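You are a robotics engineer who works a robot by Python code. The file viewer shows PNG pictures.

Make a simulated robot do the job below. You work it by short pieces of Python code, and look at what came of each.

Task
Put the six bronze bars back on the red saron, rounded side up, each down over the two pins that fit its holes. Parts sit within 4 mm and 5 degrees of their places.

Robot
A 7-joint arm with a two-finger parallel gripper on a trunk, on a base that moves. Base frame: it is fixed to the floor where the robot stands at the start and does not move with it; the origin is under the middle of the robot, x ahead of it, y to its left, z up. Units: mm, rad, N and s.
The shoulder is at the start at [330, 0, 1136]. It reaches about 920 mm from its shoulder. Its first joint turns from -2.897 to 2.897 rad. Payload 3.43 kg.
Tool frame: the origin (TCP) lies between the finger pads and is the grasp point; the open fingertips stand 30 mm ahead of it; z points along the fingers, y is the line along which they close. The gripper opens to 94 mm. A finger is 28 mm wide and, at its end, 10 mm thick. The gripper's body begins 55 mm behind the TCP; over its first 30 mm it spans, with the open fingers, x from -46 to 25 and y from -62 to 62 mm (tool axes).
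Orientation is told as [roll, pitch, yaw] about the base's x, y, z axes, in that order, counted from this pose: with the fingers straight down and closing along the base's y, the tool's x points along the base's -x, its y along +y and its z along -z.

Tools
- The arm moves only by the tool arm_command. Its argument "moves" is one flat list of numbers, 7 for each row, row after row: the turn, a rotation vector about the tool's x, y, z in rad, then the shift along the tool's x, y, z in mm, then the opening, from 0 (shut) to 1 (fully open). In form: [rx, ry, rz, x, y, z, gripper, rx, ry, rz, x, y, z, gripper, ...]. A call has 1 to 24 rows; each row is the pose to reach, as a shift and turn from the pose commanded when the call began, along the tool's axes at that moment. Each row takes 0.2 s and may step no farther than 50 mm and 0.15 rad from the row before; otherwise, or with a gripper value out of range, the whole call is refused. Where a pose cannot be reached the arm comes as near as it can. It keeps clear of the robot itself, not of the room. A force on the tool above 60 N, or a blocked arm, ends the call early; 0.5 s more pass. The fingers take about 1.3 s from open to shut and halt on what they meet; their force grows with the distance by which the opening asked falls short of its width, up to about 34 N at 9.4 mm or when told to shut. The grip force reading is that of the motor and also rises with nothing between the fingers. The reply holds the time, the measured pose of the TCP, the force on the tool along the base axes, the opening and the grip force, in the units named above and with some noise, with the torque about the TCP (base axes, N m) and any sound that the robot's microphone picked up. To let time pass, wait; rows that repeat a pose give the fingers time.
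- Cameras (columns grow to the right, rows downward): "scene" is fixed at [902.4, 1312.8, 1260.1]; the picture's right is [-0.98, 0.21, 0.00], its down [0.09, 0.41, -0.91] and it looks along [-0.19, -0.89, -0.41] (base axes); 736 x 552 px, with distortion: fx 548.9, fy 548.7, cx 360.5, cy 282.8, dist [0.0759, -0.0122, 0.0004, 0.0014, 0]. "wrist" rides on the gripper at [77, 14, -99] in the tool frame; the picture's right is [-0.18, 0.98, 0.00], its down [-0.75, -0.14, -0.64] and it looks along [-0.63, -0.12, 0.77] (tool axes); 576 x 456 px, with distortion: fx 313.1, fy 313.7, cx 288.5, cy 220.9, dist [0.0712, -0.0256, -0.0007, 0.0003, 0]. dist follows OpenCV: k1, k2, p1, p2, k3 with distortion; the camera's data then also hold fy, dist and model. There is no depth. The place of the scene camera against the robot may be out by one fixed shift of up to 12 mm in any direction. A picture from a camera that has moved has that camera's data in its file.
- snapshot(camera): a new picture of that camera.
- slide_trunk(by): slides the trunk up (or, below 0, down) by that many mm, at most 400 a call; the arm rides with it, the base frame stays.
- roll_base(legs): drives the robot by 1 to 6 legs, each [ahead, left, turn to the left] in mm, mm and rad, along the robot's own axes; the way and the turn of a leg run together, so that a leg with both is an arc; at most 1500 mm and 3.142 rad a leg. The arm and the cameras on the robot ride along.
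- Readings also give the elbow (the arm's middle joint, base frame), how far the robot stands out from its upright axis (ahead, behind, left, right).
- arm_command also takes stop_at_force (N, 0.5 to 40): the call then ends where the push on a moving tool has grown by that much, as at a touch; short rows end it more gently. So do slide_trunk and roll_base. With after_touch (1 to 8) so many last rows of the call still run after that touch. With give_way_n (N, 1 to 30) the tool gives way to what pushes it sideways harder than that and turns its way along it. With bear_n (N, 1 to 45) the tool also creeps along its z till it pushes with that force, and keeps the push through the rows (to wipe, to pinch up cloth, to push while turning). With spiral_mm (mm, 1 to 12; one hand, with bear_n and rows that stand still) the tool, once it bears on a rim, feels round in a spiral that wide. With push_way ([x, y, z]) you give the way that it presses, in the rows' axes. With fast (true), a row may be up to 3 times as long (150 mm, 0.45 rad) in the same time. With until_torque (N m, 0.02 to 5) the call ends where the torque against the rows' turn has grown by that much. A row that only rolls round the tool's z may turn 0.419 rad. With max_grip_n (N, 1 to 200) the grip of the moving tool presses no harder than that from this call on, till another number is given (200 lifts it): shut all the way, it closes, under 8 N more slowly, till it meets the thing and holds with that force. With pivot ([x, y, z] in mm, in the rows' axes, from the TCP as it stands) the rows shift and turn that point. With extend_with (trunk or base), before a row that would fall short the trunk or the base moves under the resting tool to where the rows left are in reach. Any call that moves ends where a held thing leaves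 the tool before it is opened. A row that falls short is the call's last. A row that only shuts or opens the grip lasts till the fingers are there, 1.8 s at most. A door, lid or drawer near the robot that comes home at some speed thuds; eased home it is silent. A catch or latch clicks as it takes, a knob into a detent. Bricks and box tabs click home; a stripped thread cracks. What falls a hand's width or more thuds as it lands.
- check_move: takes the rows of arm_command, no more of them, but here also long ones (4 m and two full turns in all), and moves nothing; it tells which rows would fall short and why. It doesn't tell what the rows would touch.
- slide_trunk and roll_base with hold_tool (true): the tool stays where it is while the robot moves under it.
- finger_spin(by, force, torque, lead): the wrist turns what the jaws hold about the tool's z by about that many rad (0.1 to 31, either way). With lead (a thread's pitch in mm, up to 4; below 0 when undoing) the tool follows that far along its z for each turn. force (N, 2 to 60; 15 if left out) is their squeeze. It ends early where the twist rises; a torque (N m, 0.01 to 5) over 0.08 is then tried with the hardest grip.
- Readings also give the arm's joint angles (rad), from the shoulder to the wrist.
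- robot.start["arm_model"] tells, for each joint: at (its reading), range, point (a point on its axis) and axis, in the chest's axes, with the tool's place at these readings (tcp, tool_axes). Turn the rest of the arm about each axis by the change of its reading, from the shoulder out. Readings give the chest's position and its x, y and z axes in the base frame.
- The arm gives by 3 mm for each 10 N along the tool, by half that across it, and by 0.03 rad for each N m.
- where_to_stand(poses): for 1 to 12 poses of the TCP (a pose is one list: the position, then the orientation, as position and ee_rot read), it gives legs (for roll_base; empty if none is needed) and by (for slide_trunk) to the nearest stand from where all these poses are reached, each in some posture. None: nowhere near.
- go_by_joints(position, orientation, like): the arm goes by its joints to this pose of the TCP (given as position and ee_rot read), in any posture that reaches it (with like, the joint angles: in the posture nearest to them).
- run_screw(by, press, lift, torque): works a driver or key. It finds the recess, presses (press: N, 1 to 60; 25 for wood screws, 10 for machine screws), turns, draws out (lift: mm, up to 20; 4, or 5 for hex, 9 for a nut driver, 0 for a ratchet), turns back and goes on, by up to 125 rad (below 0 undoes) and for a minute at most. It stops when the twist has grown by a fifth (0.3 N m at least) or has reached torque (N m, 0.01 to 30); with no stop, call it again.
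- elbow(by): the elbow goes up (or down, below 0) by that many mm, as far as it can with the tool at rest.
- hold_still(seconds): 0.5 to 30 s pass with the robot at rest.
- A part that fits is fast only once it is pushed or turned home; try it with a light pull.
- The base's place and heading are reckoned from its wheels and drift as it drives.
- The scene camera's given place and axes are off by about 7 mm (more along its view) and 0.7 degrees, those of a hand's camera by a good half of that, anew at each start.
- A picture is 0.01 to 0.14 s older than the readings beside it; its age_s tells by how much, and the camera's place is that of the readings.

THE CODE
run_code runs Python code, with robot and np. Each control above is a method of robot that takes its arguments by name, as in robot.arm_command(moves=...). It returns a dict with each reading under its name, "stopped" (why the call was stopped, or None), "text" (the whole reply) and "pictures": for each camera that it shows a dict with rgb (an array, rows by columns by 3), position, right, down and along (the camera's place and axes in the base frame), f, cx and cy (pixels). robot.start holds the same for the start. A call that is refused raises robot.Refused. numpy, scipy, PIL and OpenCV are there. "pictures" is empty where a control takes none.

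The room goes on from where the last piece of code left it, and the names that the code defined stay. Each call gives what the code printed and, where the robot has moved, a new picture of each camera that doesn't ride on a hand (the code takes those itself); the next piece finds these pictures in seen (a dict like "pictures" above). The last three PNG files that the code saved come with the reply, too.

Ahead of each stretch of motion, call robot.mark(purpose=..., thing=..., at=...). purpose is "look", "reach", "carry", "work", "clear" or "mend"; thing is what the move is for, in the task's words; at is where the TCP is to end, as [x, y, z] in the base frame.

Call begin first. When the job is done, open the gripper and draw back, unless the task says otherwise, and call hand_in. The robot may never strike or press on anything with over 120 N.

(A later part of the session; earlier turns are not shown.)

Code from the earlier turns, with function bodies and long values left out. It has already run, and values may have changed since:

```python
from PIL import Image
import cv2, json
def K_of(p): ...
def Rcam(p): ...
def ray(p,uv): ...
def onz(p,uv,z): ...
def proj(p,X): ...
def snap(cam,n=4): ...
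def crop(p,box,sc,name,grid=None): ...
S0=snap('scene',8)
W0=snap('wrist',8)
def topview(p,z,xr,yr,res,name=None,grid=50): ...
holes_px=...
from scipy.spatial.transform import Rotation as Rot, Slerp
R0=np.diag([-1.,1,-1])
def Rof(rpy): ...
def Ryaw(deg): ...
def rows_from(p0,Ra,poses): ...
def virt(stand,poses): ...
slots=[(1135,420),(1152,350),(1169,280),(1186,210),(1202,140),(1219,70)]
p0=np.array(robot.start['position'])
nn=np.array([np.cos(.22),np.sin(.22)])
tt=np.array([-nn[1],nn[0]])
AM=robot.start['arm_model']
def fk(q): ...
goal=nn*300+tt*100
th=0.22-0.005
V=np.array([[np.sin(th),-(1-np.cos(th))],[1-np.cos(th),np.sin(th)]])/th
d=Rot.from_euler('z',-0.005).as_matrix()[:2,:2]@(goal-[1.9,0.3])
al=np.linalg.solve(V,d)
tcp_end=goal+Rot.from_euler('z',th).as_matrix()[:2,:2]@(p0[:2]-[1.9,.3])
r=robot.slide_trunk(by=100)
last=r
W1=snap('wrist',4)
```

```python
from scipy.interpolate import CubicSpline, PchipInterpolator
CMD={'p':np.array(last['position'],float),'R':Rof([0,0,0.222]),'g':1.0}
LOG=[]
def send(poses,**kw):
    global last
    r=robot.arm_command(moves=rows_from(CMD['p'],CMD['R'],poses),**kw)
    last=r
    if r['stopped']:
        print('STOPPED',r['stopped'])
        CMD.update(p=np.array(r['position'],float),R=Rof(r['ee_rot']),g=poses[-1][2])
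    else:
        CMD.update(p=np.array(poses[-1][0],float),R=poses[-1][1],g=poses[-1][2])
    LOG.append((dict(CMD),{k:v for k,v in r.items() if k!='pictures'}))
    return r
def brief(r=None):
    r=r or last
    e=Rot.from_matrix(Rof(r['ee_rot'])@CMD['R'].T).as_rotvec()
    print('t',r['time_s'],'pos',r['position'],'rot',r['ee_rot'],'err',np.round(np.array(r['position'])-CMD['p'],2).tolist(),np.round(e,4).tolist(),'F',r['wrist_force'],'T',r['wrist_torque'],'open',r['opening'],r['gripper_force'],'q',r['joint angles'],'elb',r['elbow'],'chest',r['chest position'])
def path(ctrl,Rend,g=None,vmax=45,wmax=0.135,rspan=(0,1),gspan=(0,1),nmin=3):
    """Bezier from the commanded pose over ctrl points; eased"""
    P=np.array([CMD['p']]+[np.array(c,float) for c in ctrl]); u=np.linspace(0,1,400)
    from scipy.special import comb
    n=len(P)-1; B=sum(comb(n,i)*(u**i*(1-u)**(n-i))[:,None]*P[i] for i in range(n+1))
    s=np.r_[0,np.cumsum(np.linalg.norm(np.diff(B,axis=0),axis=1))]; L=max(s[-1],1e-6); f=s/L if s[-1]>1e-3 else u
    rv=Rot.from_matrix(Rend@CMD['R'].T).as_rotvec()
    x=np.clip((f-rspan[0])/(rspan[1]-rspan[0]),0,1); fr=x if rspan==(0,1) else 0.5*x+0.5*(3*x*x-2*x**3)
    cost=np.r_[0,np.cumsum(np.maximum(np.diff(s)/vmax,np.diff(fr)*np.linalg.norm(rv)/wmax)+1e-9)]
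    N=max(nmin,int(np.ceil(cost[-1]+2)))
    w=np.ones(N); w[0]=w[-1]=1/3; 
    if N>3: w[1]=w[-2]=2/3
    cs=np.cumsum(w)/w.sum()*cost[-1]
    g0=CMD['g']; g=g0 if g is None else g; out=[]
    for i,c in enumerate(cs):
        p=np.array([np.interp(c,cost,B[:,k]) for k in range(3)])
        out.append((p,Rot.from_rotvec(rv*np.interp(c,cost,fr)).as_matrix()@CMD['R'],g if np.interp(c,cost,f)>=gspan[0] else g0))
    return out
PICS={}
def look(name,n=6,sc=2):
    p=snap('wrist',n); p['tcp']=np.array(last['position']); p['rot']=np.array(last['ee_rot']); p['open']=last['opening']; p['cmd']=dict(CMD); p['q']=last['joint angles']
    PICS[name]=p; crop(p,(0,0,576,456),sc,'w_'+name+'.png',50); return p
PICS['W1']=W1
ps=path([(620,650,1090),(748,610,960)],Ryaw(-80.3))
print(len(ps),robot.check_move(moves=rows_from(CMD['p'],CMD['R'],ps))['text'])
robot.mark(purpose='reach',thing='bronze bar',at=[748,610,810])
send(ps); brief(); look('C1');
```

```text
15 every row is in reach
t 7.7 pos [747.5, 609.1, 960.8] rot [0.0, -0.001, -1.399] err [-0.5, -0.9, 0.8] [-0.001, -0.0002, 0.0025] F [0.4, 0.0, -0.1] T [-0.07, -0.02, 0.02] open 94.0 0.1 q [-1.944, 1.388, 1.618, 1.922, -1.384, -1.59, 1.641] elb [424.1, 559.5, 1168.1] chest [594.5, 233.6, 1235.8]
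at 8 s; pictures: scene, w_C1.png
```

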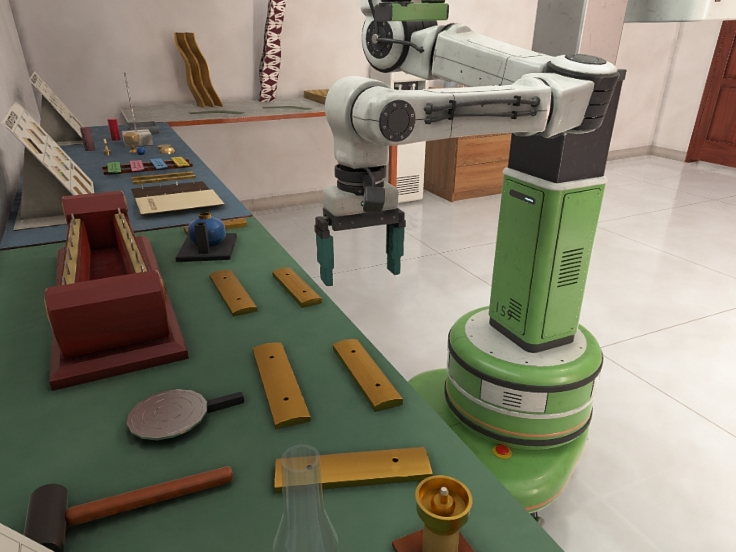

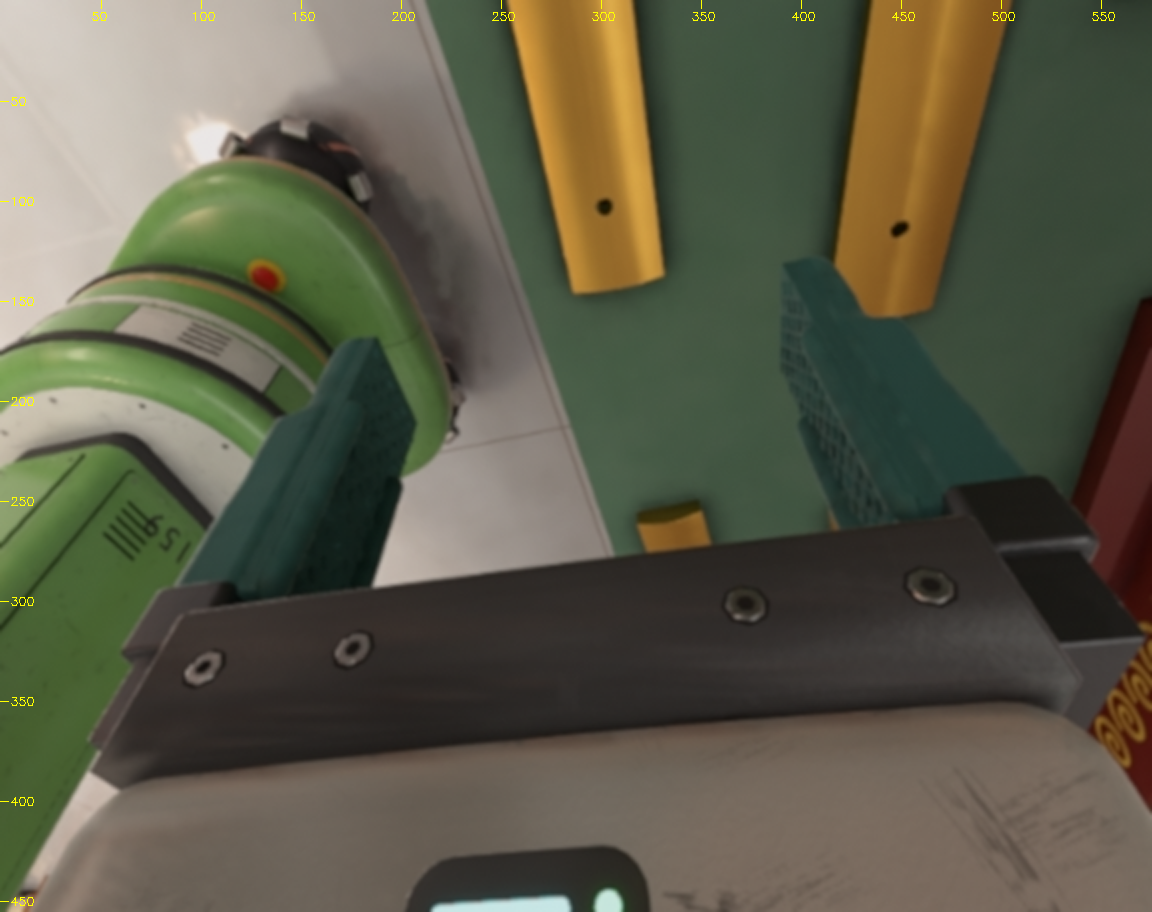

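```python
def hole(p,uv,rad=9):
    """centroid of dark blob near uv"""
    a=p['rgb'][:,:,0].astype(float); u,v=uv
    for it in range(3):
        x0,y0=int(round(u))-rad,int(round(v))-rad
        x0=max(x0,0); y0=max(y0,0)
        s=a[y0:y0+2*rad+1,x0:x0+2*rad+1]; Y,X=np.mgrid[0:s.shape[0],0:s.shape[1]]
        rr=np.hypot(X+x0-u,Y+y0-v); ring=(rr>rad-2)&(rr<=rad+.5)
        A=np.c_[np.ones(ring.sum()),X[ring],Y[ring]]; c=np.linalg.lstsq(A,s[ring],rcond=None)[0]; bg=c[0]+c[1]*X+c[2]*Y
        mn=s[rr<=rad-1].min(); w=np.clip(((bg-s)/(bg-mn)-0.3)/0.4,0,1)*(rr<=rad-1)
        u,v=(w*X).sum()/w.sum()+x0,(w*Y).sum()/w.sum()+y0
    return np.array([u,v]),w.sum()
def tri(obs):
    A=np.zeros((3,3)); b=np.zeros(3)
    for p,uv in obs:
        d=ray(p,uv)[0]; M=np.eye(3)-np.outer(d,d); A+=M; b+=M@p['position']
    X=np.linalg.solve(A,b); return X,[np.round(proj(p,X)[0]-uv,2).tolist() for p,uv in obs]
C1=PICS['C1']
hC=hole(C1,(302,103)); hB=hole(C1,(449.5,114)); print(hC,hB)
crop(W1,(200,230,400,290),6,'c1.png',10)
h1=hole(W1,(240,262),3);h2=hole(W1,(285,258),3); print(h1,h2)
print(tri([(C1,hC[0]),(W1,h1[0])]),tri([(C1,hC[0]),(S0,holes_px['C'][0])]),tri([(C1,hB[0]),(S0,holes_px['B'][0])]))
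print(onz(W1,[h1[0],h2[0]],790),onz(C1,[hC[0],(254,0),(316,0),(286,146),(332,137)],788))
```

```text
(array([301.9, 103. ]), np.float64(45.64556014188738)) (array([449.3, 114.1]), np.float64(43.18649338291024))
(array([239.5, 262.3]), np.float64(5.957419948446155)) (array([287.1, 257.4]), np.float64(5.403492815888491))
(array([756.8, 596.1, 794.3]), [[-0.81, -5.8], [-2.16, 0.75]]) (array([760. , 596.5, 811.1]), [[3.95, 1.27], [2.07, 0.31]]) (array([883.1, 579.5, 803.4]), [[6.11, 3.61], [3.08, 2.01]])
[[759.2 599.7 790. ]
 [741.3 694.4 790. ]] [[757.8 589.2 788. ]
 [723.3 659.4 788. ]
 [766.5 658.8 788. ]
 [743.5 549.9 788. ]
 [785.9 558.1 788. ]]
at 8 s; pictures: c1.png
```

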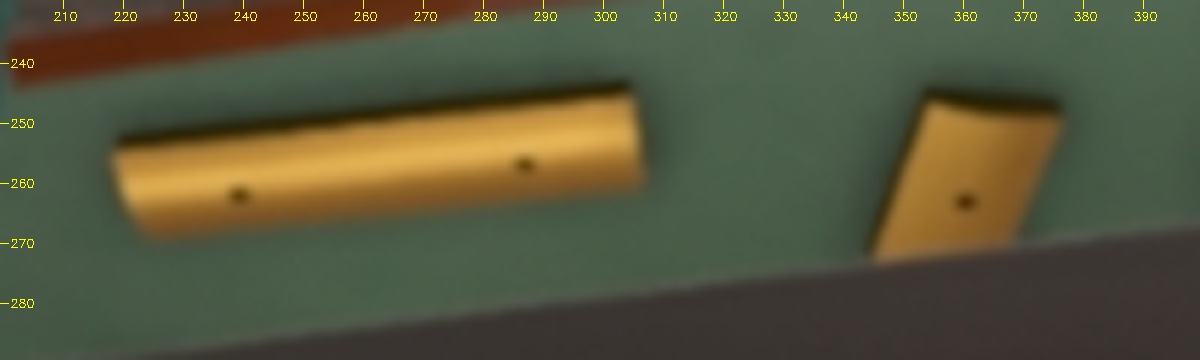

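```python
robot.mark(purpose='reach',thing='bronze bar',at=[749,643,820])
send(path([(749,643,875)],Ryaw(-79.8))); brief(); C2=look('C2');
```

```text
t 9.3 pos [750.0, 642.6, 875.8] rot [-0.005, -0.002, -1.402] err [1.0, -0.4, 0.8] [-0.0028, 0.0046, -0.0092] F [0.1, -0.7, 0.2] T [0.02, -0.01, 0.01] open 94.0 0.1 q [-1.918, 1.272, 1.717, 1.733, -1.253, -1.484, 1.77] elb [437.3, 551.2, 1124.4] chest [594.6, 233.6, 1235.8]
at 9 s; pictures: scene, w_C2.png
```

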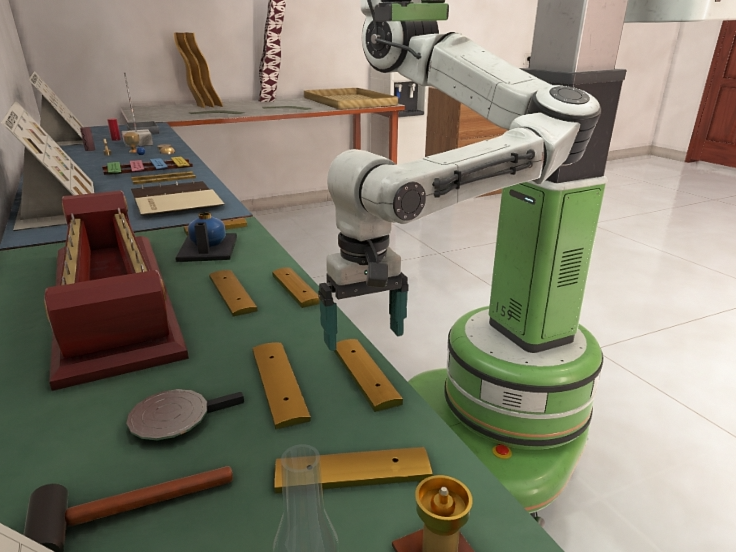

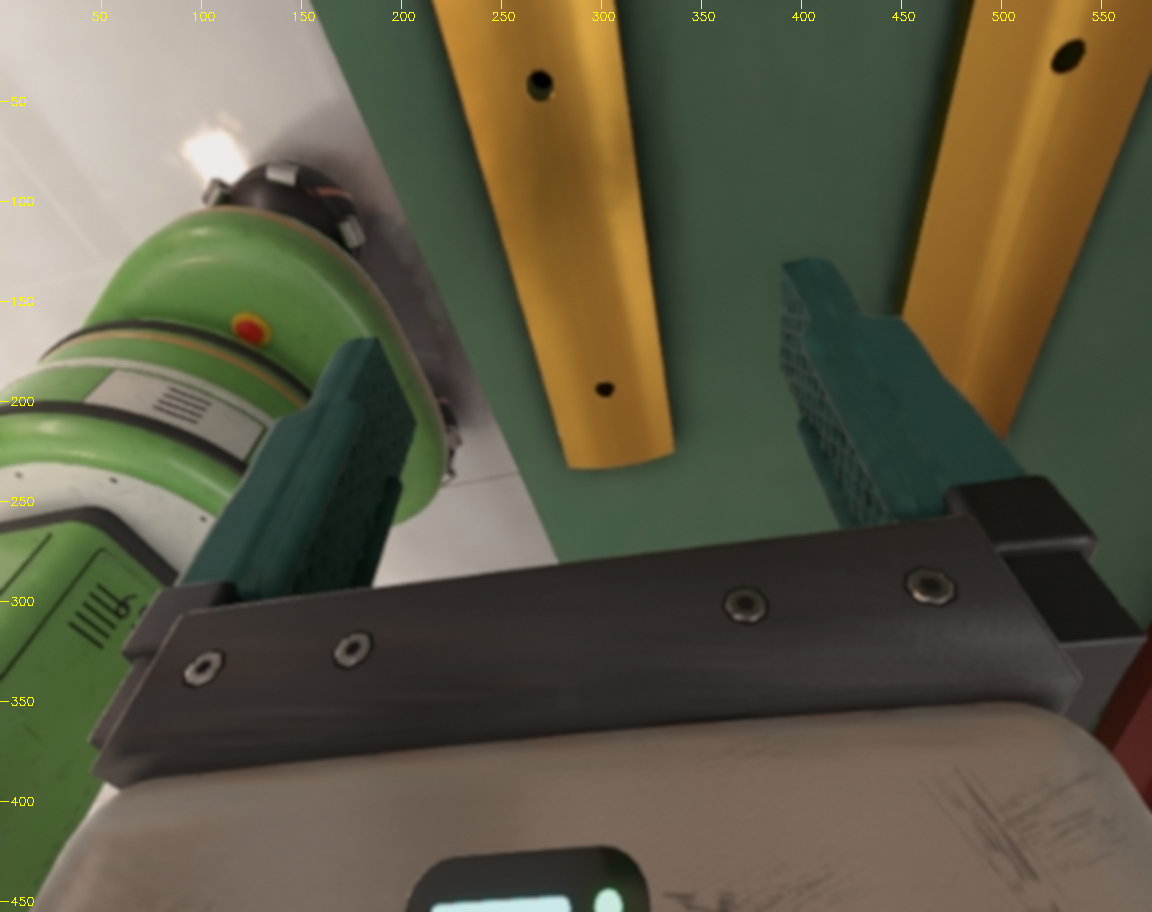

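```python
a=hole(C2,(302,194)); b=hole(C2,(270,42),13); print(a,b)
X,e=tri([(C1,hC[0]),(C2,a[0])]); print(X,e)
print(tri([(C1,(285.5,146.3)),(C2,(283.5,233))]),tri([(C1,(332,137.3)),(C2,(337,225.3))]))
P=onz(C2,[a[0],b[0]],X[2]); d=P[0]-P[1]; print(P,P.mean(0),np.linalg.norm(d),np.degrees(np.arctan2(d[1],d[0])))
hB2=hole(C2,(534,28),14)
P=np.r_[onz(C1,[hB[0]],X[2]),onz(C2,[hB2[0]],X[2])]; d=P[0]-P[1]; print('B',P,P.mean(0),np.linalg.norm(d),np.degrees(np.arctan2(d[1],d[0])))
for p in (C1,C2):
    R=Rof(p['rot']); print(R.T@(p['position']-p['tcp']), np.round(R.T@Rcam(p),4).tolist())
crop(C2,(130,150,230,270),9,'c1.png',10); crop(C2,(375,115,475,235),9,'c2.png',10); crop(W0,(375,115,475,235),9,'c3.png',10)
print([robot.snapshot(camera='wrist')['pictures']['wrist']['position'].tolist() for _ in range(4)])
```

```text
(array([302. , 194.3]), np.float64(49.62556789401296)) (array([269.5,  42.2]), np.float64(140.6450619138884))
[758.7 587.9 784.5] [[0.85, -0.02], [-0.99, 0.0]]
(array([743.8, 545.4, 779.8]), [[0.95, 0.03], [-1.1, -0.03]]) (array([787.6, 554.7, 781.4]), [[0.76, -0.08], [-0.89, 0.05]])
[[759.4 587.9 784.5]
 [740.7 685.2 784.5]] [750.  636.5 784.5] 99.06064274684256 -79.12957562565589
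B [[886.8 575.  784.5]
 [874.3 687.9 784.5]] [880.6 631.5 784.5] 113.6161336553252 -83.68135600306138
[ 76.2  13.5 -98.1] [[-0.185, -0.7516, -0.6331], [0.9827, -0.1413, -0.1194], [0.0002, -0.6443, 0.7648]]
[ 77.5  14.3 -97.7] [[-0.1806, -0.7533, -0.6324], [0.9835, -0.1402, -0.114], [-0.0028, -0.6426, 0.7662]]
[[751.5, 721.7, 973.3], [751.5, 721.7, 973.3], [751.5, 721.7, 973.3], [751.5, 721.7, 973.3]]
at 9 s; pictures: c1.png, c2.png, c3.png
```

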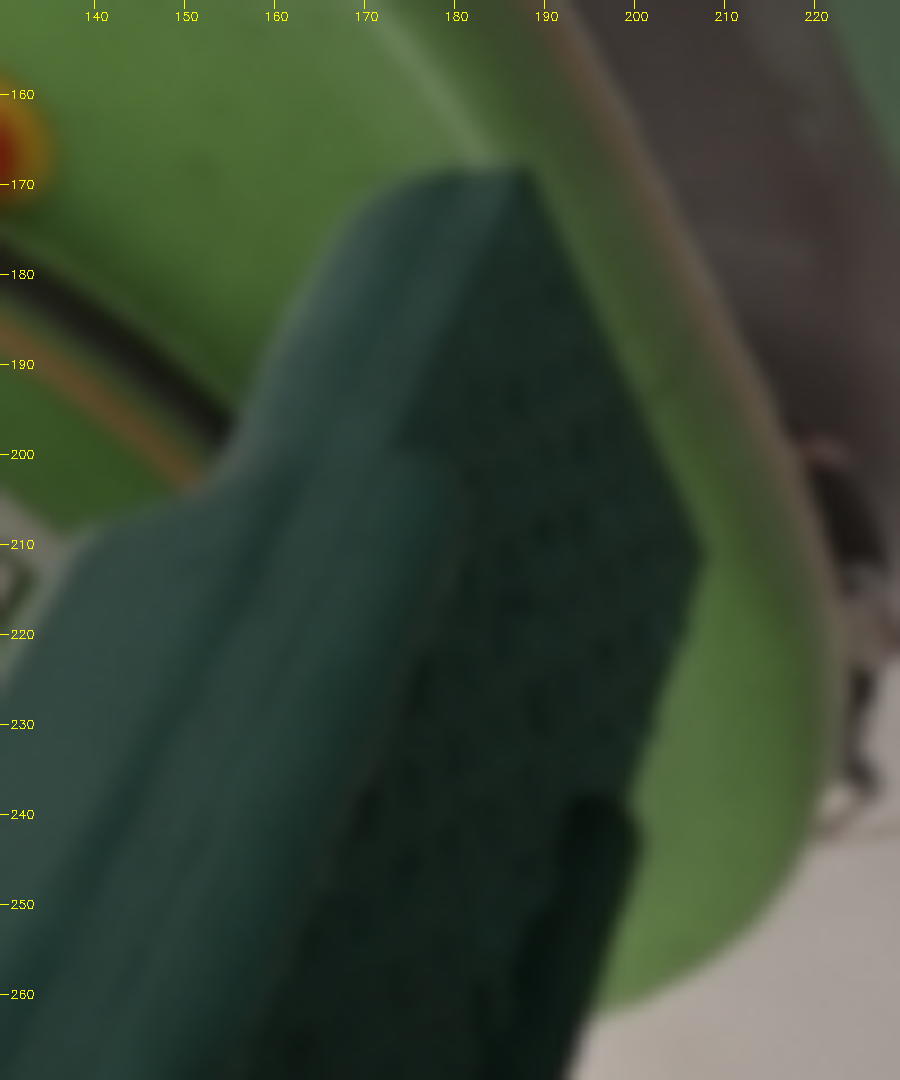

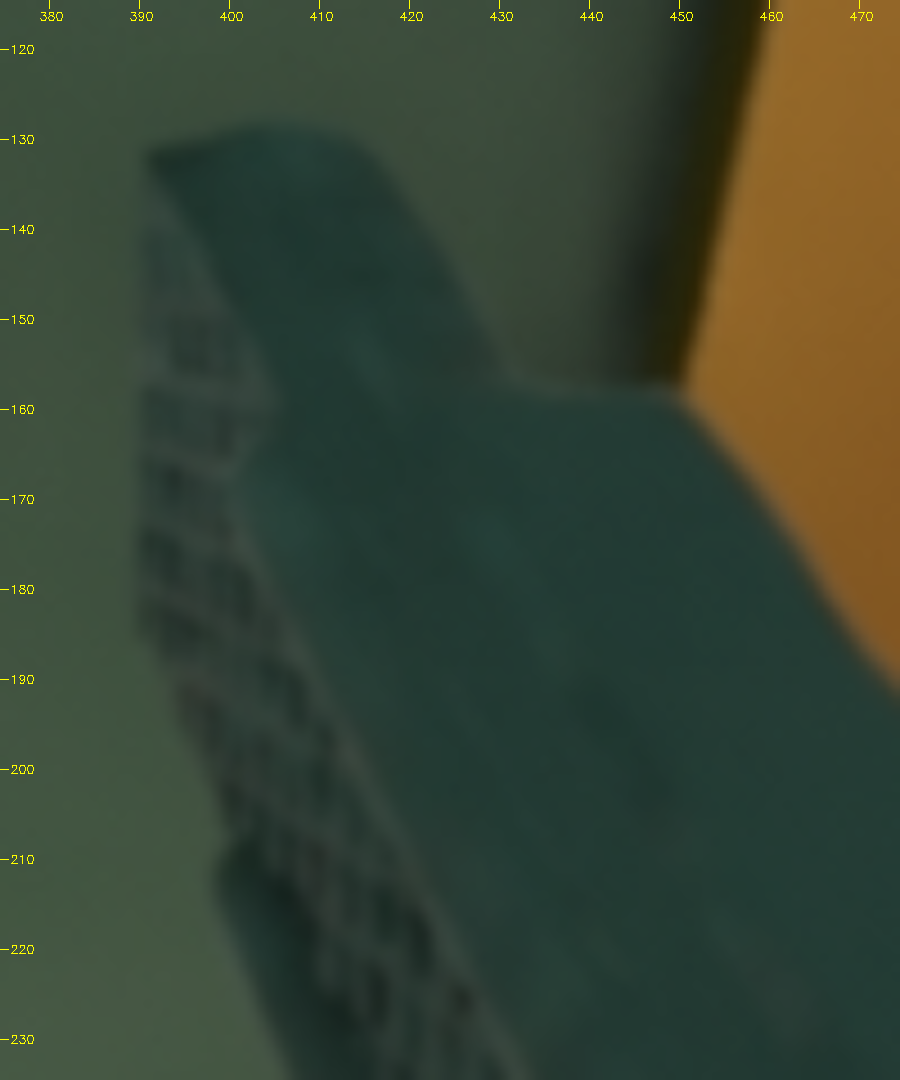

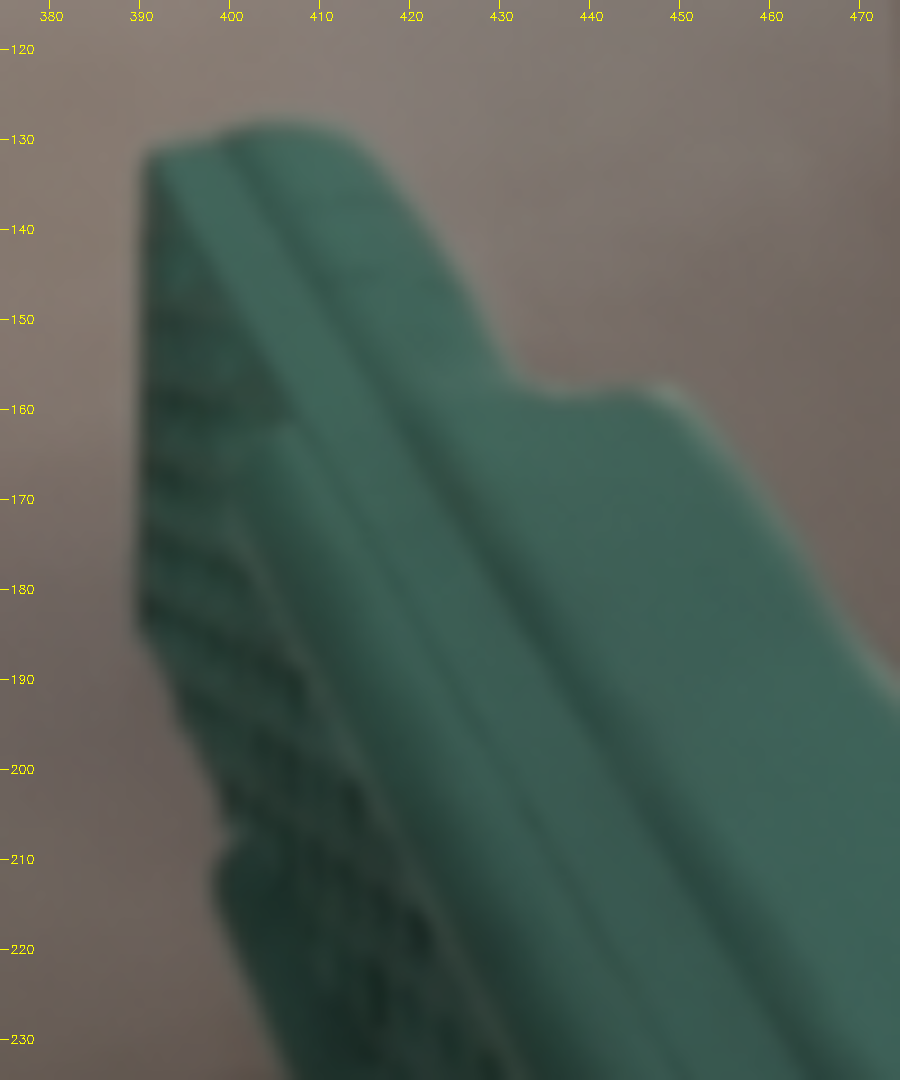

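```python
np.set_printoptions(precision=2,suppress=True)
W0['tcp']=np.array(robot.start['position']); W0['rot']=np.zeros(3); W0['q']=robot.start['joint angles']
W1['tcp']=np.array([367.6, 683.4, 1120.4]); W1['rot']=np.array([-0.001, 0.001, 0.221]); W1['q']=[-2.553, 1.424, 1.134, 1.539, -1.395, -1.997, 1.084]
Rm0=Rof(W0['rot']).T@Rcam(W0)
for p in (W0,W1,C1,C2):
    R=Rof(p['rot']); print('read',R.T@(p['position']-p['tcp']), Rot.from_matrix(R.T@Rcam(p)@Rm0.T).as_rotvec()*1000)
    if 'cmd' in p:
        R=p['cmd']['R']; print('   cmd',R.T@(p['position']-p['cmd']['p']), Rot.from_matrix(R.T@Rcam(p)@Rm0.T).as_rotvec()*1000)
print(C2['position'])
TC=dict(W0); TC.update(position=np.array([77,14,-99.]),right=Rm0[:,0],down=Rm0[:,1],along=Rm0[:,2])
tips=[(188.3,168),(208.3,211),(390.3,131),(389.3,184.5)]
for z in (28,30,32): print(z,onz(TC,tips,z))
print(robot.snapshot(camera='wrist').keys())
```

```text
read [ 78.1  15.8 -97.9] [0. 0. 0.]
read [ 77.64  13.33 -99.04] [-0.65 -0.41 -1.57]
read [ 76.21  13.54 -98.08] [ 1.75 -3.37  2.32]
   cmd [ 75.54  12.71 -98.8 ] [ 1.74 -4.37 -0.18]
read [ 77.53  14.28 -97.73] [-1.61 -1.72 -2.11]
   cmd [ 77.01  16.4  -98.3 ] [ 3.41 -3.7   7.12]
[751.5 721.7 973.3]
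28 [[ 12.11 -44.81  28.  ]
 [-13.41 -44.53  28.  ]
 [ 13.23  45.98  28.  ]
 [-14.02  46.26  28.  ]]
30 [[ 11.09 -45.74  30.  ]
 [-14.83 -45.45  30.  ]
 [ 12.22  46.49  30.  ]
 [-15.45  46.77  30.  ]]
32 [[ 10.07 -46.66  32.  ]
 [-16.26 -46.37  32.  ]
 [ 11.22  46.99  32.  ]
 [-16.88  47.28  32.  ]]
dict_keys(['stopped', 'text', 'taken', 'pictures'])
at 9 s; pictures: none, as the robot has not moved
```

```python
Rm=Rot.from_matrix([Rof(p['rot']).T@Rcam(p) for p in (W0,W1,C1,C2)]).mean().as_matrix()
from scipy.optimize import least_squares
def camT(tm,Rm):
    T=dict(W0); T.update(position=np.array(tm,float),right=Rm[:,0],down=Rm[:,1],along=Rm[:,2]); return T
def ftip(x): return (proj(camT(x[:3],Rm),[(x[3],-47,30),(-x[3],-47,30),(x[3],47,30),(-x[3],47,30)])-tips).ravel()
s_=least_squares(ftip,[77,14,-99,14]); print(s_.x,s_.fun); tm=s_.x[:3]
def cam(p,tm_=None,Rm_=None):
    t=tm if tm_ is None else tm_; M=Rm if Rm_ is None else Rm_
    R=Rof(p['rot']); q=dict(p); C=R@M; q.update(position=p['tcp']+R@t,right=C[:,0],down=C[:,1],along=C[:,2]); return q
X,e=tri([(cam(C1),hC[0]),(cam(C2),a[0])]); print(X,e)
print(tri([(cam(C1),hC[0]),(cam(C2),a[0]),(cam(W1),h1[0])]),tri([(cam(C2),b[0]),(cam(W1),h2[0])]))
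print(tri([(C1,hC[0]),(C2,a[0]),(W1,h1[0])]),tri([(C2,b[0]),(W1,h2[0])]))
P=onz(cam(C2),[a[0],b[0]],X[2]); d=P[0]-P[1]; print(P,P.mean(0),np.linalg.norm(d),np.degrees(np.arctan2(d[1],d[0])))
```

```text
[  80.46   13.67 -101.41   13.7 ] [-0.15 -1.22  0.02  0.49  0.37  1.11 -0.26 -0.44]
[757.63 595.26 794.59] [[-0.11, -0.0], [0.13, 0.0]]
(array([757.27, 596.52, 794.22]), [[-0.52, -1.69], [-0.36, -1.76], [-1.17, 0.65]]) (array([739.18, 691.27, 793.49]), [[-1.07, -5.14], [-1.1, 0.27]])
(array([757.77, 595.66, 794.03]), [[0.32, -5.37], [-1.73, -1.15], [-2.34, 0.97]]) (array([740.42, 690.59, 792.3 ]), [[-1.91, -9.15], [-1.92, 0.48]])
[[757.54 595.27 794.59]
 [739.66 689.25 794.59]] [748.6  642.26 794.59] 95.66915603968053 -79.22937927596108
at 9 s; pictures: none, as the robot has not moved
```

```python
robot.mark(purpose='reach',thing='bronze bar',at=[748.7,641,811])
send(path([(748.7,641,826)],Ryaw(-79.3),g=0.75)); brief(); C3=look('C3');
```

```text
t 10.6 pos [750.1, 640.4, 828.4] rot [-0.004, -0.003, -1.381] err [1.4, -0.6, 2.4] [-0.0037, 0.0034, 0.003] F [-0.3, 0.4, -0.8] T [-0.02, 0.01, 0.03] open 71.1 0.1 q [-1.913, 1.216, 1.785, 1.67, -1.194, -1.41, 1.775] elb [438.8, 546.3, 1098.8] chest [594.5, 233.6, 1235.6]
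at 11 s; pictures: scene, w_C3.png
```

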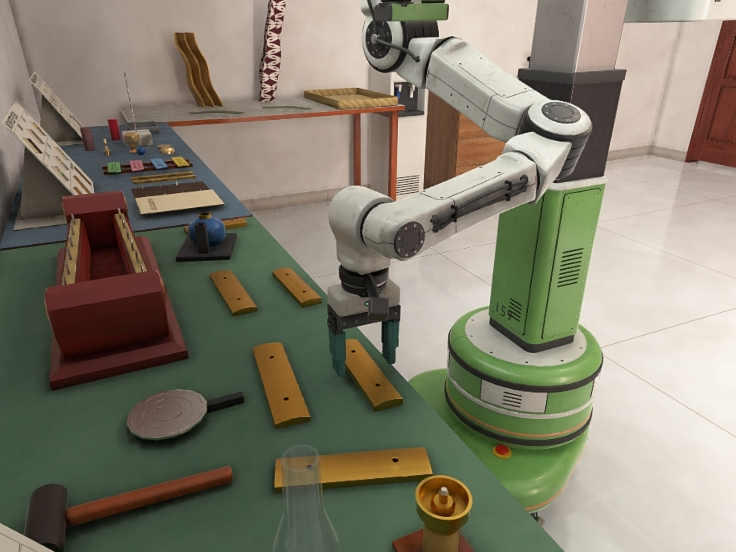

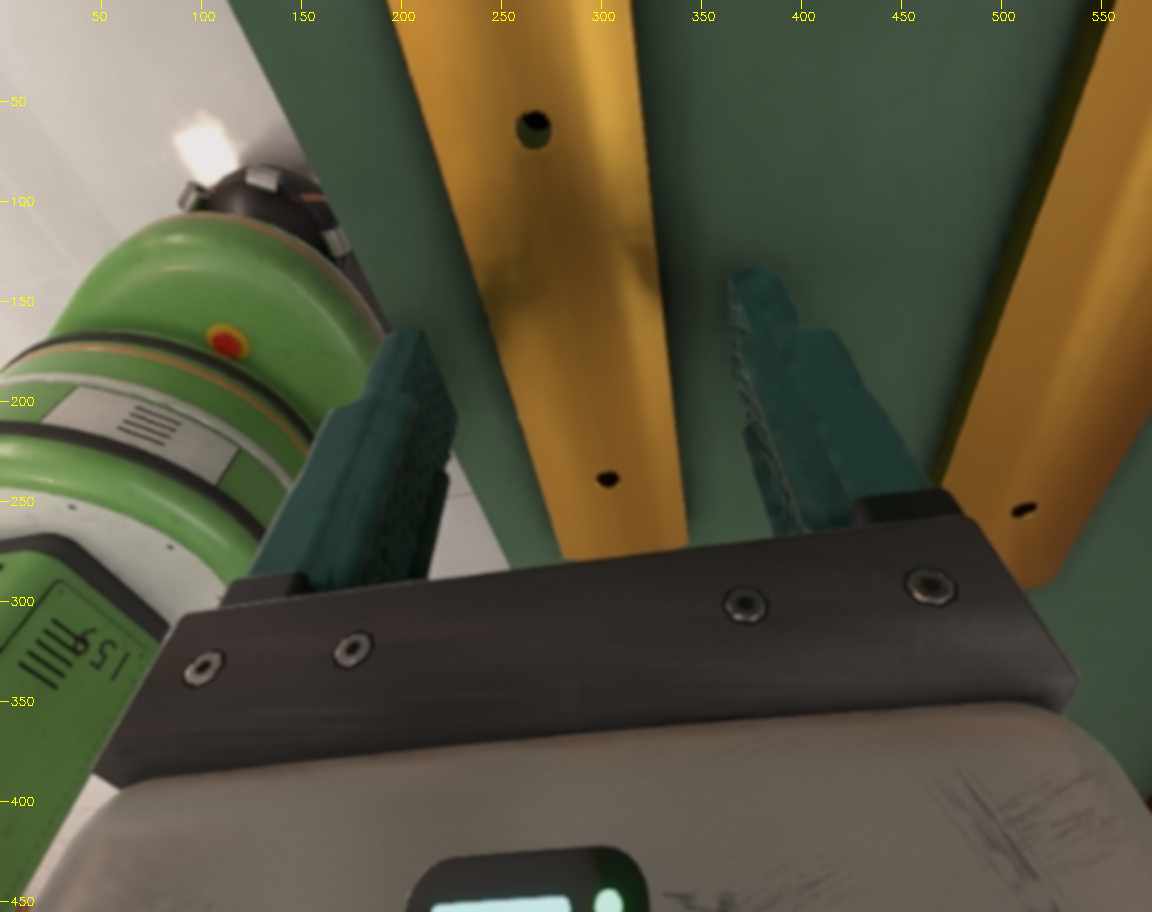

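```python
def hole(p,uv,rad=9):
    """ellipse centre from the outermost strong dark-to-bright edge on radial lines"""
    a=p['rgb'][:,:,0].astype(np.float32); c=np.array(uv,float)
    from scipy.ndimage import map_coordinates
    for it in range(3):
        pts=[]; rs=np.arange(0,rad,0.1)
        for t in np.linspace(0,2*np.pi,48,endpoint=False):
            v=map_coordinates(a,[c[1]+rs*np.sin(t),c[0]+rs*np.cos(t)],order=1,mode='nearest')
            g=np.convolve(np.gradient(v),np.hanning(17),'same'); k=np.argmax(g); lo,hi=max(k-15,0),min(k+16,len(rs))
            w=np.clip(g[lo:hi]-0.4*g[k],0,None); r_=(w*rs[lo:hi]).sum()/max(w.sum(),1e-9)
            pts.append(c+r_*np.array([np.cos(t),np.sin(t)]))
        el=cv2.fitEllipse(np.array(pts,np.float32)); c=np.array(el[0])
    return c,np.round(el[1],1)
hC=hole(C1,(302,103),8); a=hole(C2,(302,194),8); b=hole(C2,(270,42),12); a3=hole(C3,(304,239),9); b3=hole(C3,(267,65),14); print(hC,a,b,a3,b3)
hB=hole(C1,(449.5,114),8); hB3=hole(C3,(512,254.5),10)
for f in (lambda p:p,cam):
    X,e=tri([(f(C1),hC[0]),(f(C2),a[0]),(f(C3),a3[0])]); print(X,e)
    print(tri([(f(C2),b[0]),(f(C3),b3[0])]),tri([(f(C1),hB[0]),(f(C3),hB3[0])]))
    P=onz(f(C3),[a3[0],b3[0]],X[2]); d=P[0]-P[1]; print(P.mean(0),np.linalg.norm(d),np.degrees(np.arctan2(d[1],d[0])))
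p=C3;R=Rof(p['rot']); print('read',R.T@(p['position']-p['tcp']), Rot.from_matrix(R.T@Rcam(p)@Rm0.T).as_rotvec()*1000)
for c,r in LOG:
    t,Rt,_=fk(r['joint angles']); A=np.array(r['chest axes']).T
    print(A@t+r['chest position']-r['position'], Rot.from_matrix(A@Rt@Rof(r['ee_rot']).T).as_rotvec()*1000)
```

```text
(array([301.91, 103.02]), array([7.3, 7.7])) (array([302.02, 194.3 ]), array([6.9, 8.9])) (array([269.36,  42.5 ]), array([12.8, 15.1])) (array([303.59, 239.19]), array([ 7.5, 10.7])) (array([266.39,  64.64]), array([17.6, 19.1]))
[758.67 587.49 783.62] [[0.79, 0.06], [-1.01, -0.23], [0.11, 0.18]]
(array([739.83, 683.86, 778.2 ]), [[-0.77, -0.1], [0.99, 0.14]]) (array([888.38, 574.63, 782.59]), [[0.75, -0.4], [-1.16, 0.3]])
[749.18 636.45 783.62] 99.41913771497019 -79.07545664874058
[757.75 595.84 795.95] [[0.06, -0.16], [0.37, 0.43], [-0.53, -0.33]]
(array([740.44, 691.24, 805.71]), [[0.44, 0.04], [-0.59, -0.06]]) (array([883.64, 582.65, 793.98]), [[-0.28, 0.15], [0.44, -0.11]])
[749.04 642.17 795.95] 94.9275145621729 -79.03824285150704
read [ 78.42  13.41 -95.59] [-0.9  -0.25  0.43]
[-0.01 -1.42  0.26] [-0.1   0.37 -1.03]
[ 0.28 -1.37 -0.48] [-0.16 -2.08  2.14]
[-0.59 -0.24 -1.54] [-0.38 -0.64  0.75]
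at 11 s; pictures: none, as the robot has not moved
```

```python
ps=[((748.5,640,826-3*i),Ryaw(-79.2),0.75) for i in range(1,10)]
r=send(ps,stop_at_force=3); print(r['text']); C4=look('C4');
```

```text
STOPPED stopped in row 7: the force on the tool changed by as much as was asked; the commanded pose now lies on the row's line, as far along as the tool got
time_s: 12.6
position: [749.2, 639.3, 811.0]
ee_rot: [-0.002, -0.002, -1.382]
wrist_force: [-0.4, 0.2, 2.4]
wrist_torque: [-0.01, -0.04, 0.0]
opening: 71.0
gripper_force: 0.0
joint angles: [-1.915, 1.192, 1.805, 1.653, -1.169, -1.388, 1.782]
elbow: [441.5, 541.6, 1092.4]
joints allow a turn about the tool's z of: [1.222, -5.411]
trunk travel left (down, up): [-431.0, 179.0]
robot x, y, heading: [272.1, 161.4, 0.223]
stands out: [621.0, 450.0, 468.0, 346.0]
chest position: [594.5, 233.6, 1235.6]
chest axes: [[0.9755, 0.2198, -0.0001], [-0.2198, 0.9755, -0.0001], [0.0, 0.0001, 1.0]]
stopped in row 7: the force on the tool changed by as much as was asked; the commanded pose now lies on the row's line, as far along as the tool got
at 13 s; pictures: scene, w_C4.png
```

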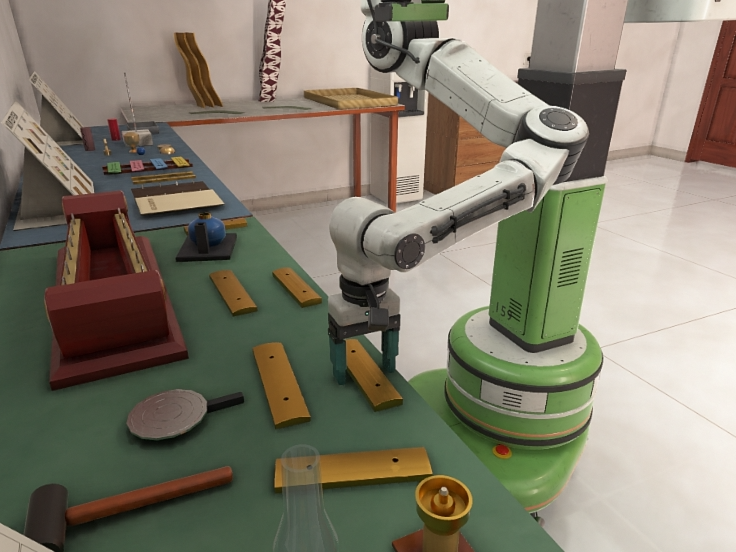

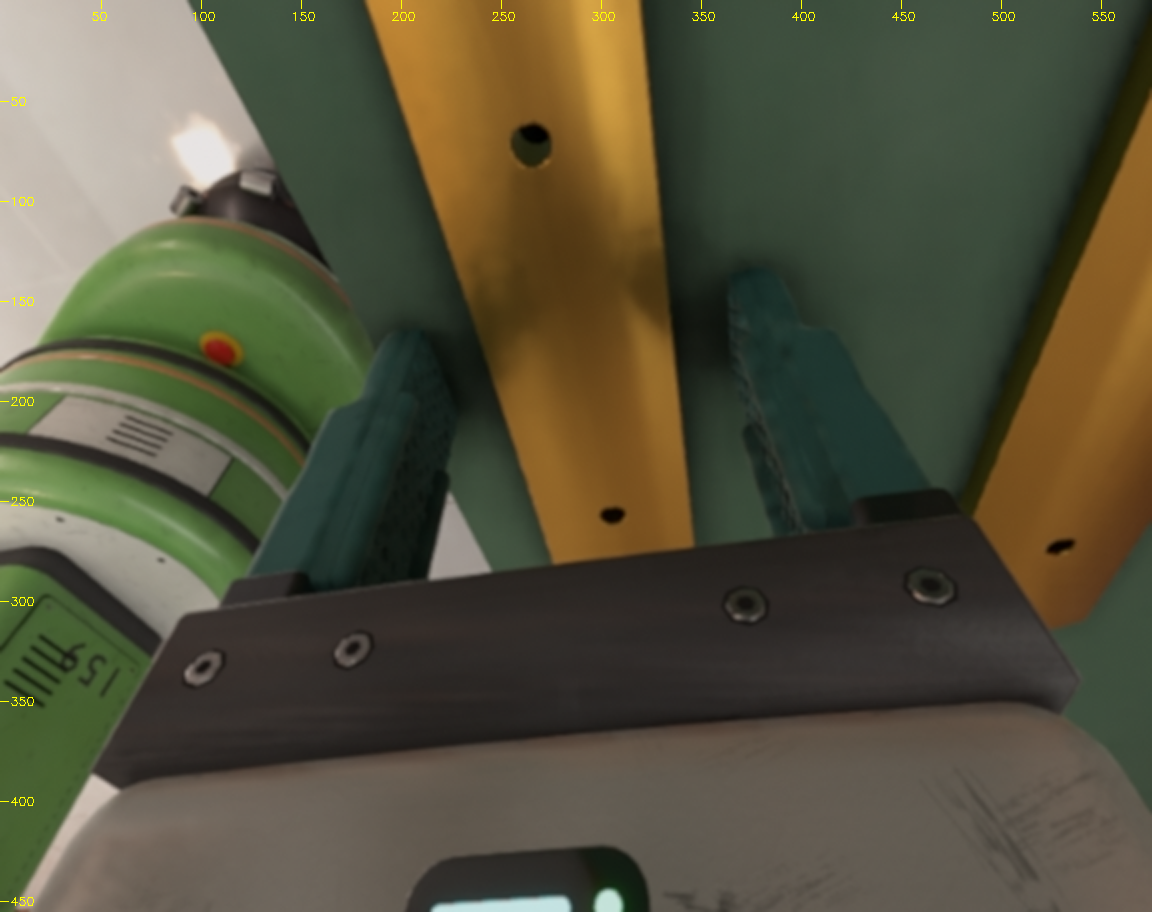

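```python
CMD.update(p=np.array([748.5,640,810.3]),R=Ryaw(-79.2))
a4=hole(C4,(306,257),9); b4=hole(C4,(265,72),16)
print(onz(camT(tm,Rm),[a4[0],b4[0]],17.5))
r=send([((748.5,640,811.8),Ryaw(-79.2),0.6),((748.5,640,811.8),Ryaw(-79.2),0.0)]); brief(); C5=look('C5')
a5=hole(C5,(306,257),9); b5=hole(C5,(265,72),16); print(a5,b5,onz(camT(tm,Rm),[a5[0],b5[0]],18.5))
```

```text
[[-44.88   0.25  17.5 ]
 [ 50.77   0.    17.5 ]]
t 14.0 pos [748.7, 640.5, 812.7] rot [-0.002, -0.002, -1.384] err [0.2, 0.5, 0.9] [-0.0023, 0.0016, -0.0017] F [0.3, -0.2, 0.5] T [0.02, 0.16, 0.05] open 42.9 33.8 q [-1.915, 1.194, 1.803, 1.653, -1.173, -1.389, 1.785] elb [442.8, 541.0, 1094.3] chest [594.5, 233.6, 1235.6]
(array([305.6 , 255.88]), array([ 7.7, 11.7])) (array([264.34,  72.95]), array([19.7, 21. ])) [[-44.84   0.16  18.5 ]
 [ 50.25  -0.5   18.5 ]]
at 14 s; pictures: scene, w_C5.png
```

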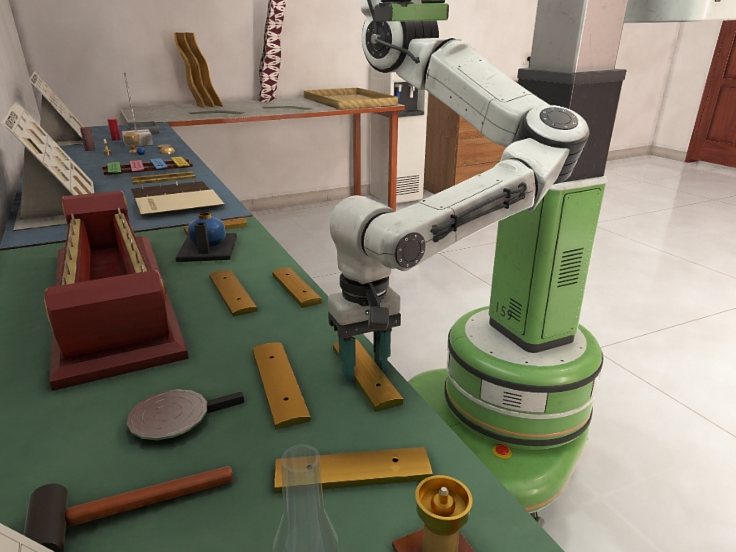

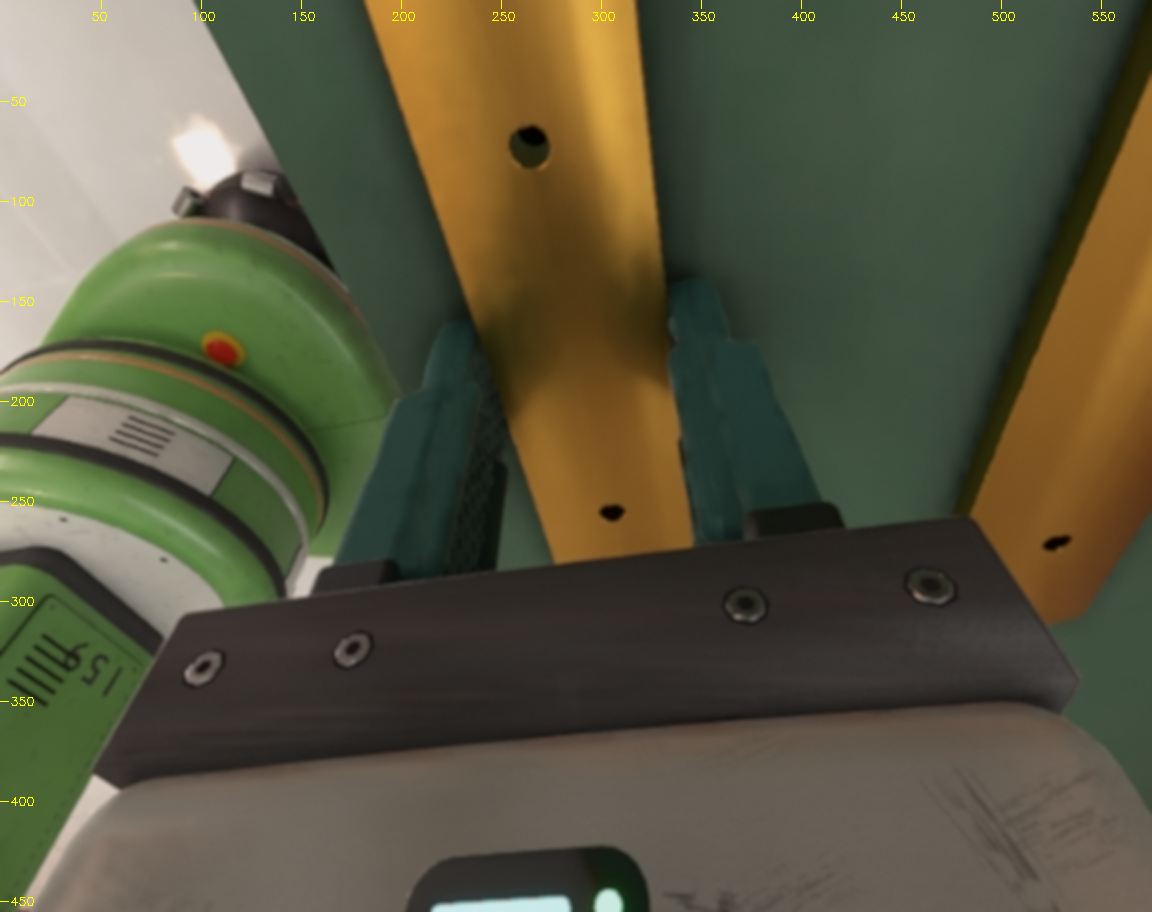

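```python
print(onz(S0,[(48,289),(157,271),(64,197),(122,191)],925))
robot.mark(purpose='carry',thing='bronze bar',at=[1182,240,920])
ps=path([(748.5,640,960),(850,560,1020),(1100,368,1010)],Ryaw(13.5),rspan=(0.1,1),vmax=40)
print(len(ps),robot.check_move(moves=rows_from(CMD['p'],CMD['R'],ps))['text'])
send(ps); brief(); C6=look('C6')
```

```text
[[1185.86  522.63  925.  ]
 [1046.57  486.05  925.  ]
 [1289.12   18.96  925.  ]
 [1178.07  -12.64  925.  ]]
17 every row is in reach
t 18.6 pos [1100.2, 369.5, 1008.9] rot [0.002, -0.001, 0.232] err [0.2, 1.5, -1.1] [0.0022, -0.0005, -0.0036] F [-0.6, 0.3, -7.5] T [-0.04, 0.01, 0.02] open 42.9 33.4 q [-0.81, 1.393, 1.412, 1.489, -1.377, -1.714, -0.66] elb [814.5, 532.5, 1175.7] chest [594.9, 233.7, 1235.7]
at 19 s; pictures: scene, w_C6.png
```

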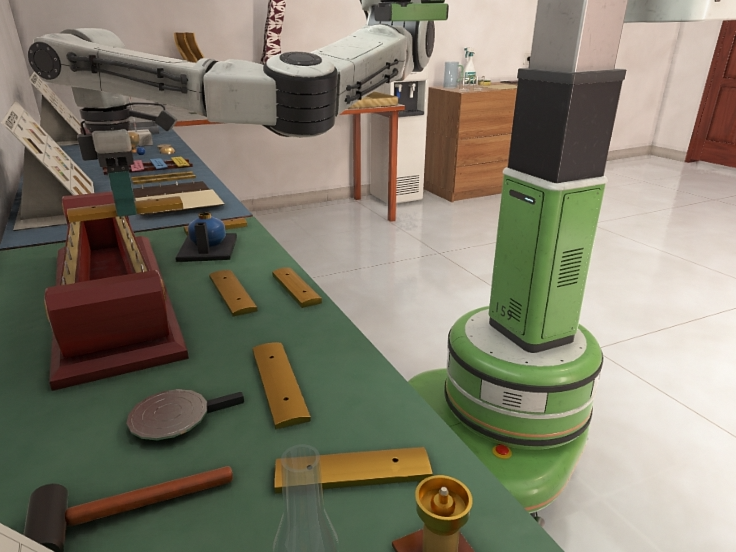

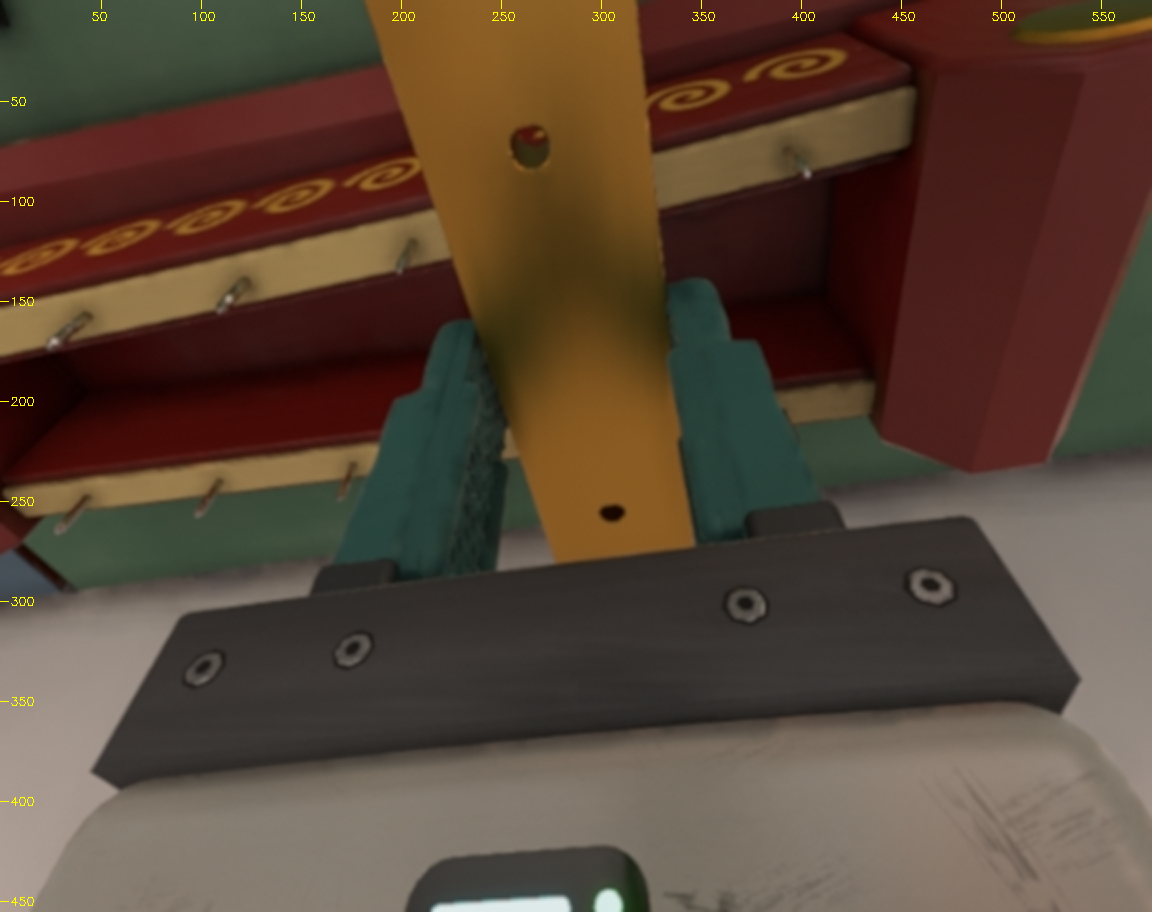

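```python
def sheet(p,pts,name,half=22,sc=9,cols=3,marks=None,gain=1.5):
    tiles=[]
    pad=cv2.copyMakeBorder(p['rgb'],60,60,60,60,cv2.BORDER_CONSTANT)
    for (u,v) in pts:
        u=int(round(u)); v=int(round(v)); x0,y0=u-half,v-half
        a=cv2.resize(pad[y0+60:y0+60+2*half,x0+60:x0+60+2*half],None,fx=sc,fy=sc,interpolation=cv2.INTER_CUBIC)
        a=np.clip(a*gain,0,255).astype(np.uint8).copy()
        for x in range((x0//5+1)*5,x0+2*half,5):
            X=int((x-x0+.5)*sc); cv2.line(a,(X,0),(X,6),(255,255,0),1)
            if x%10==0: cv2.putText(a,str(x),(X-10,18),0,.4,(255,255,0),1)
        for y in range((y0//5+1)*5,y0+2*half,5):
            Y=int((y-y0+.5)*sc); cv2.line(a,(0,Y),(6,Y),(255,255,0),1)
            if y%10==0: cv2.putText(a,str(y),(8,Y+4),0,.4,(255,255,0),1)
        if marks is not None:
            for m in marks: cv2.drawMarker(a,(int((m[0]-x0+.5)*sc),int((m[1]-y0+.5)*sc)),(0,255,255),cv2.MARKER_CROSS,9,1)
        a[-1]=255;a[:,-1]=255
        tiles.append(a)
    while len(tiles)%cols: tiles.append(np.zeros_like(tiles[0]))
    Image.fromarray(np.vstack([np.hstack(tiles[i:i+cols]) for i in range(0,len(tiles),cols)])).save(name)
sheet(C6,[(399,81),(203,128),(116,147),(35,165),(174,240),(104,249),(36,257)],'c1.png')
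```

```text
at 19 s; pictures: c1.png
```

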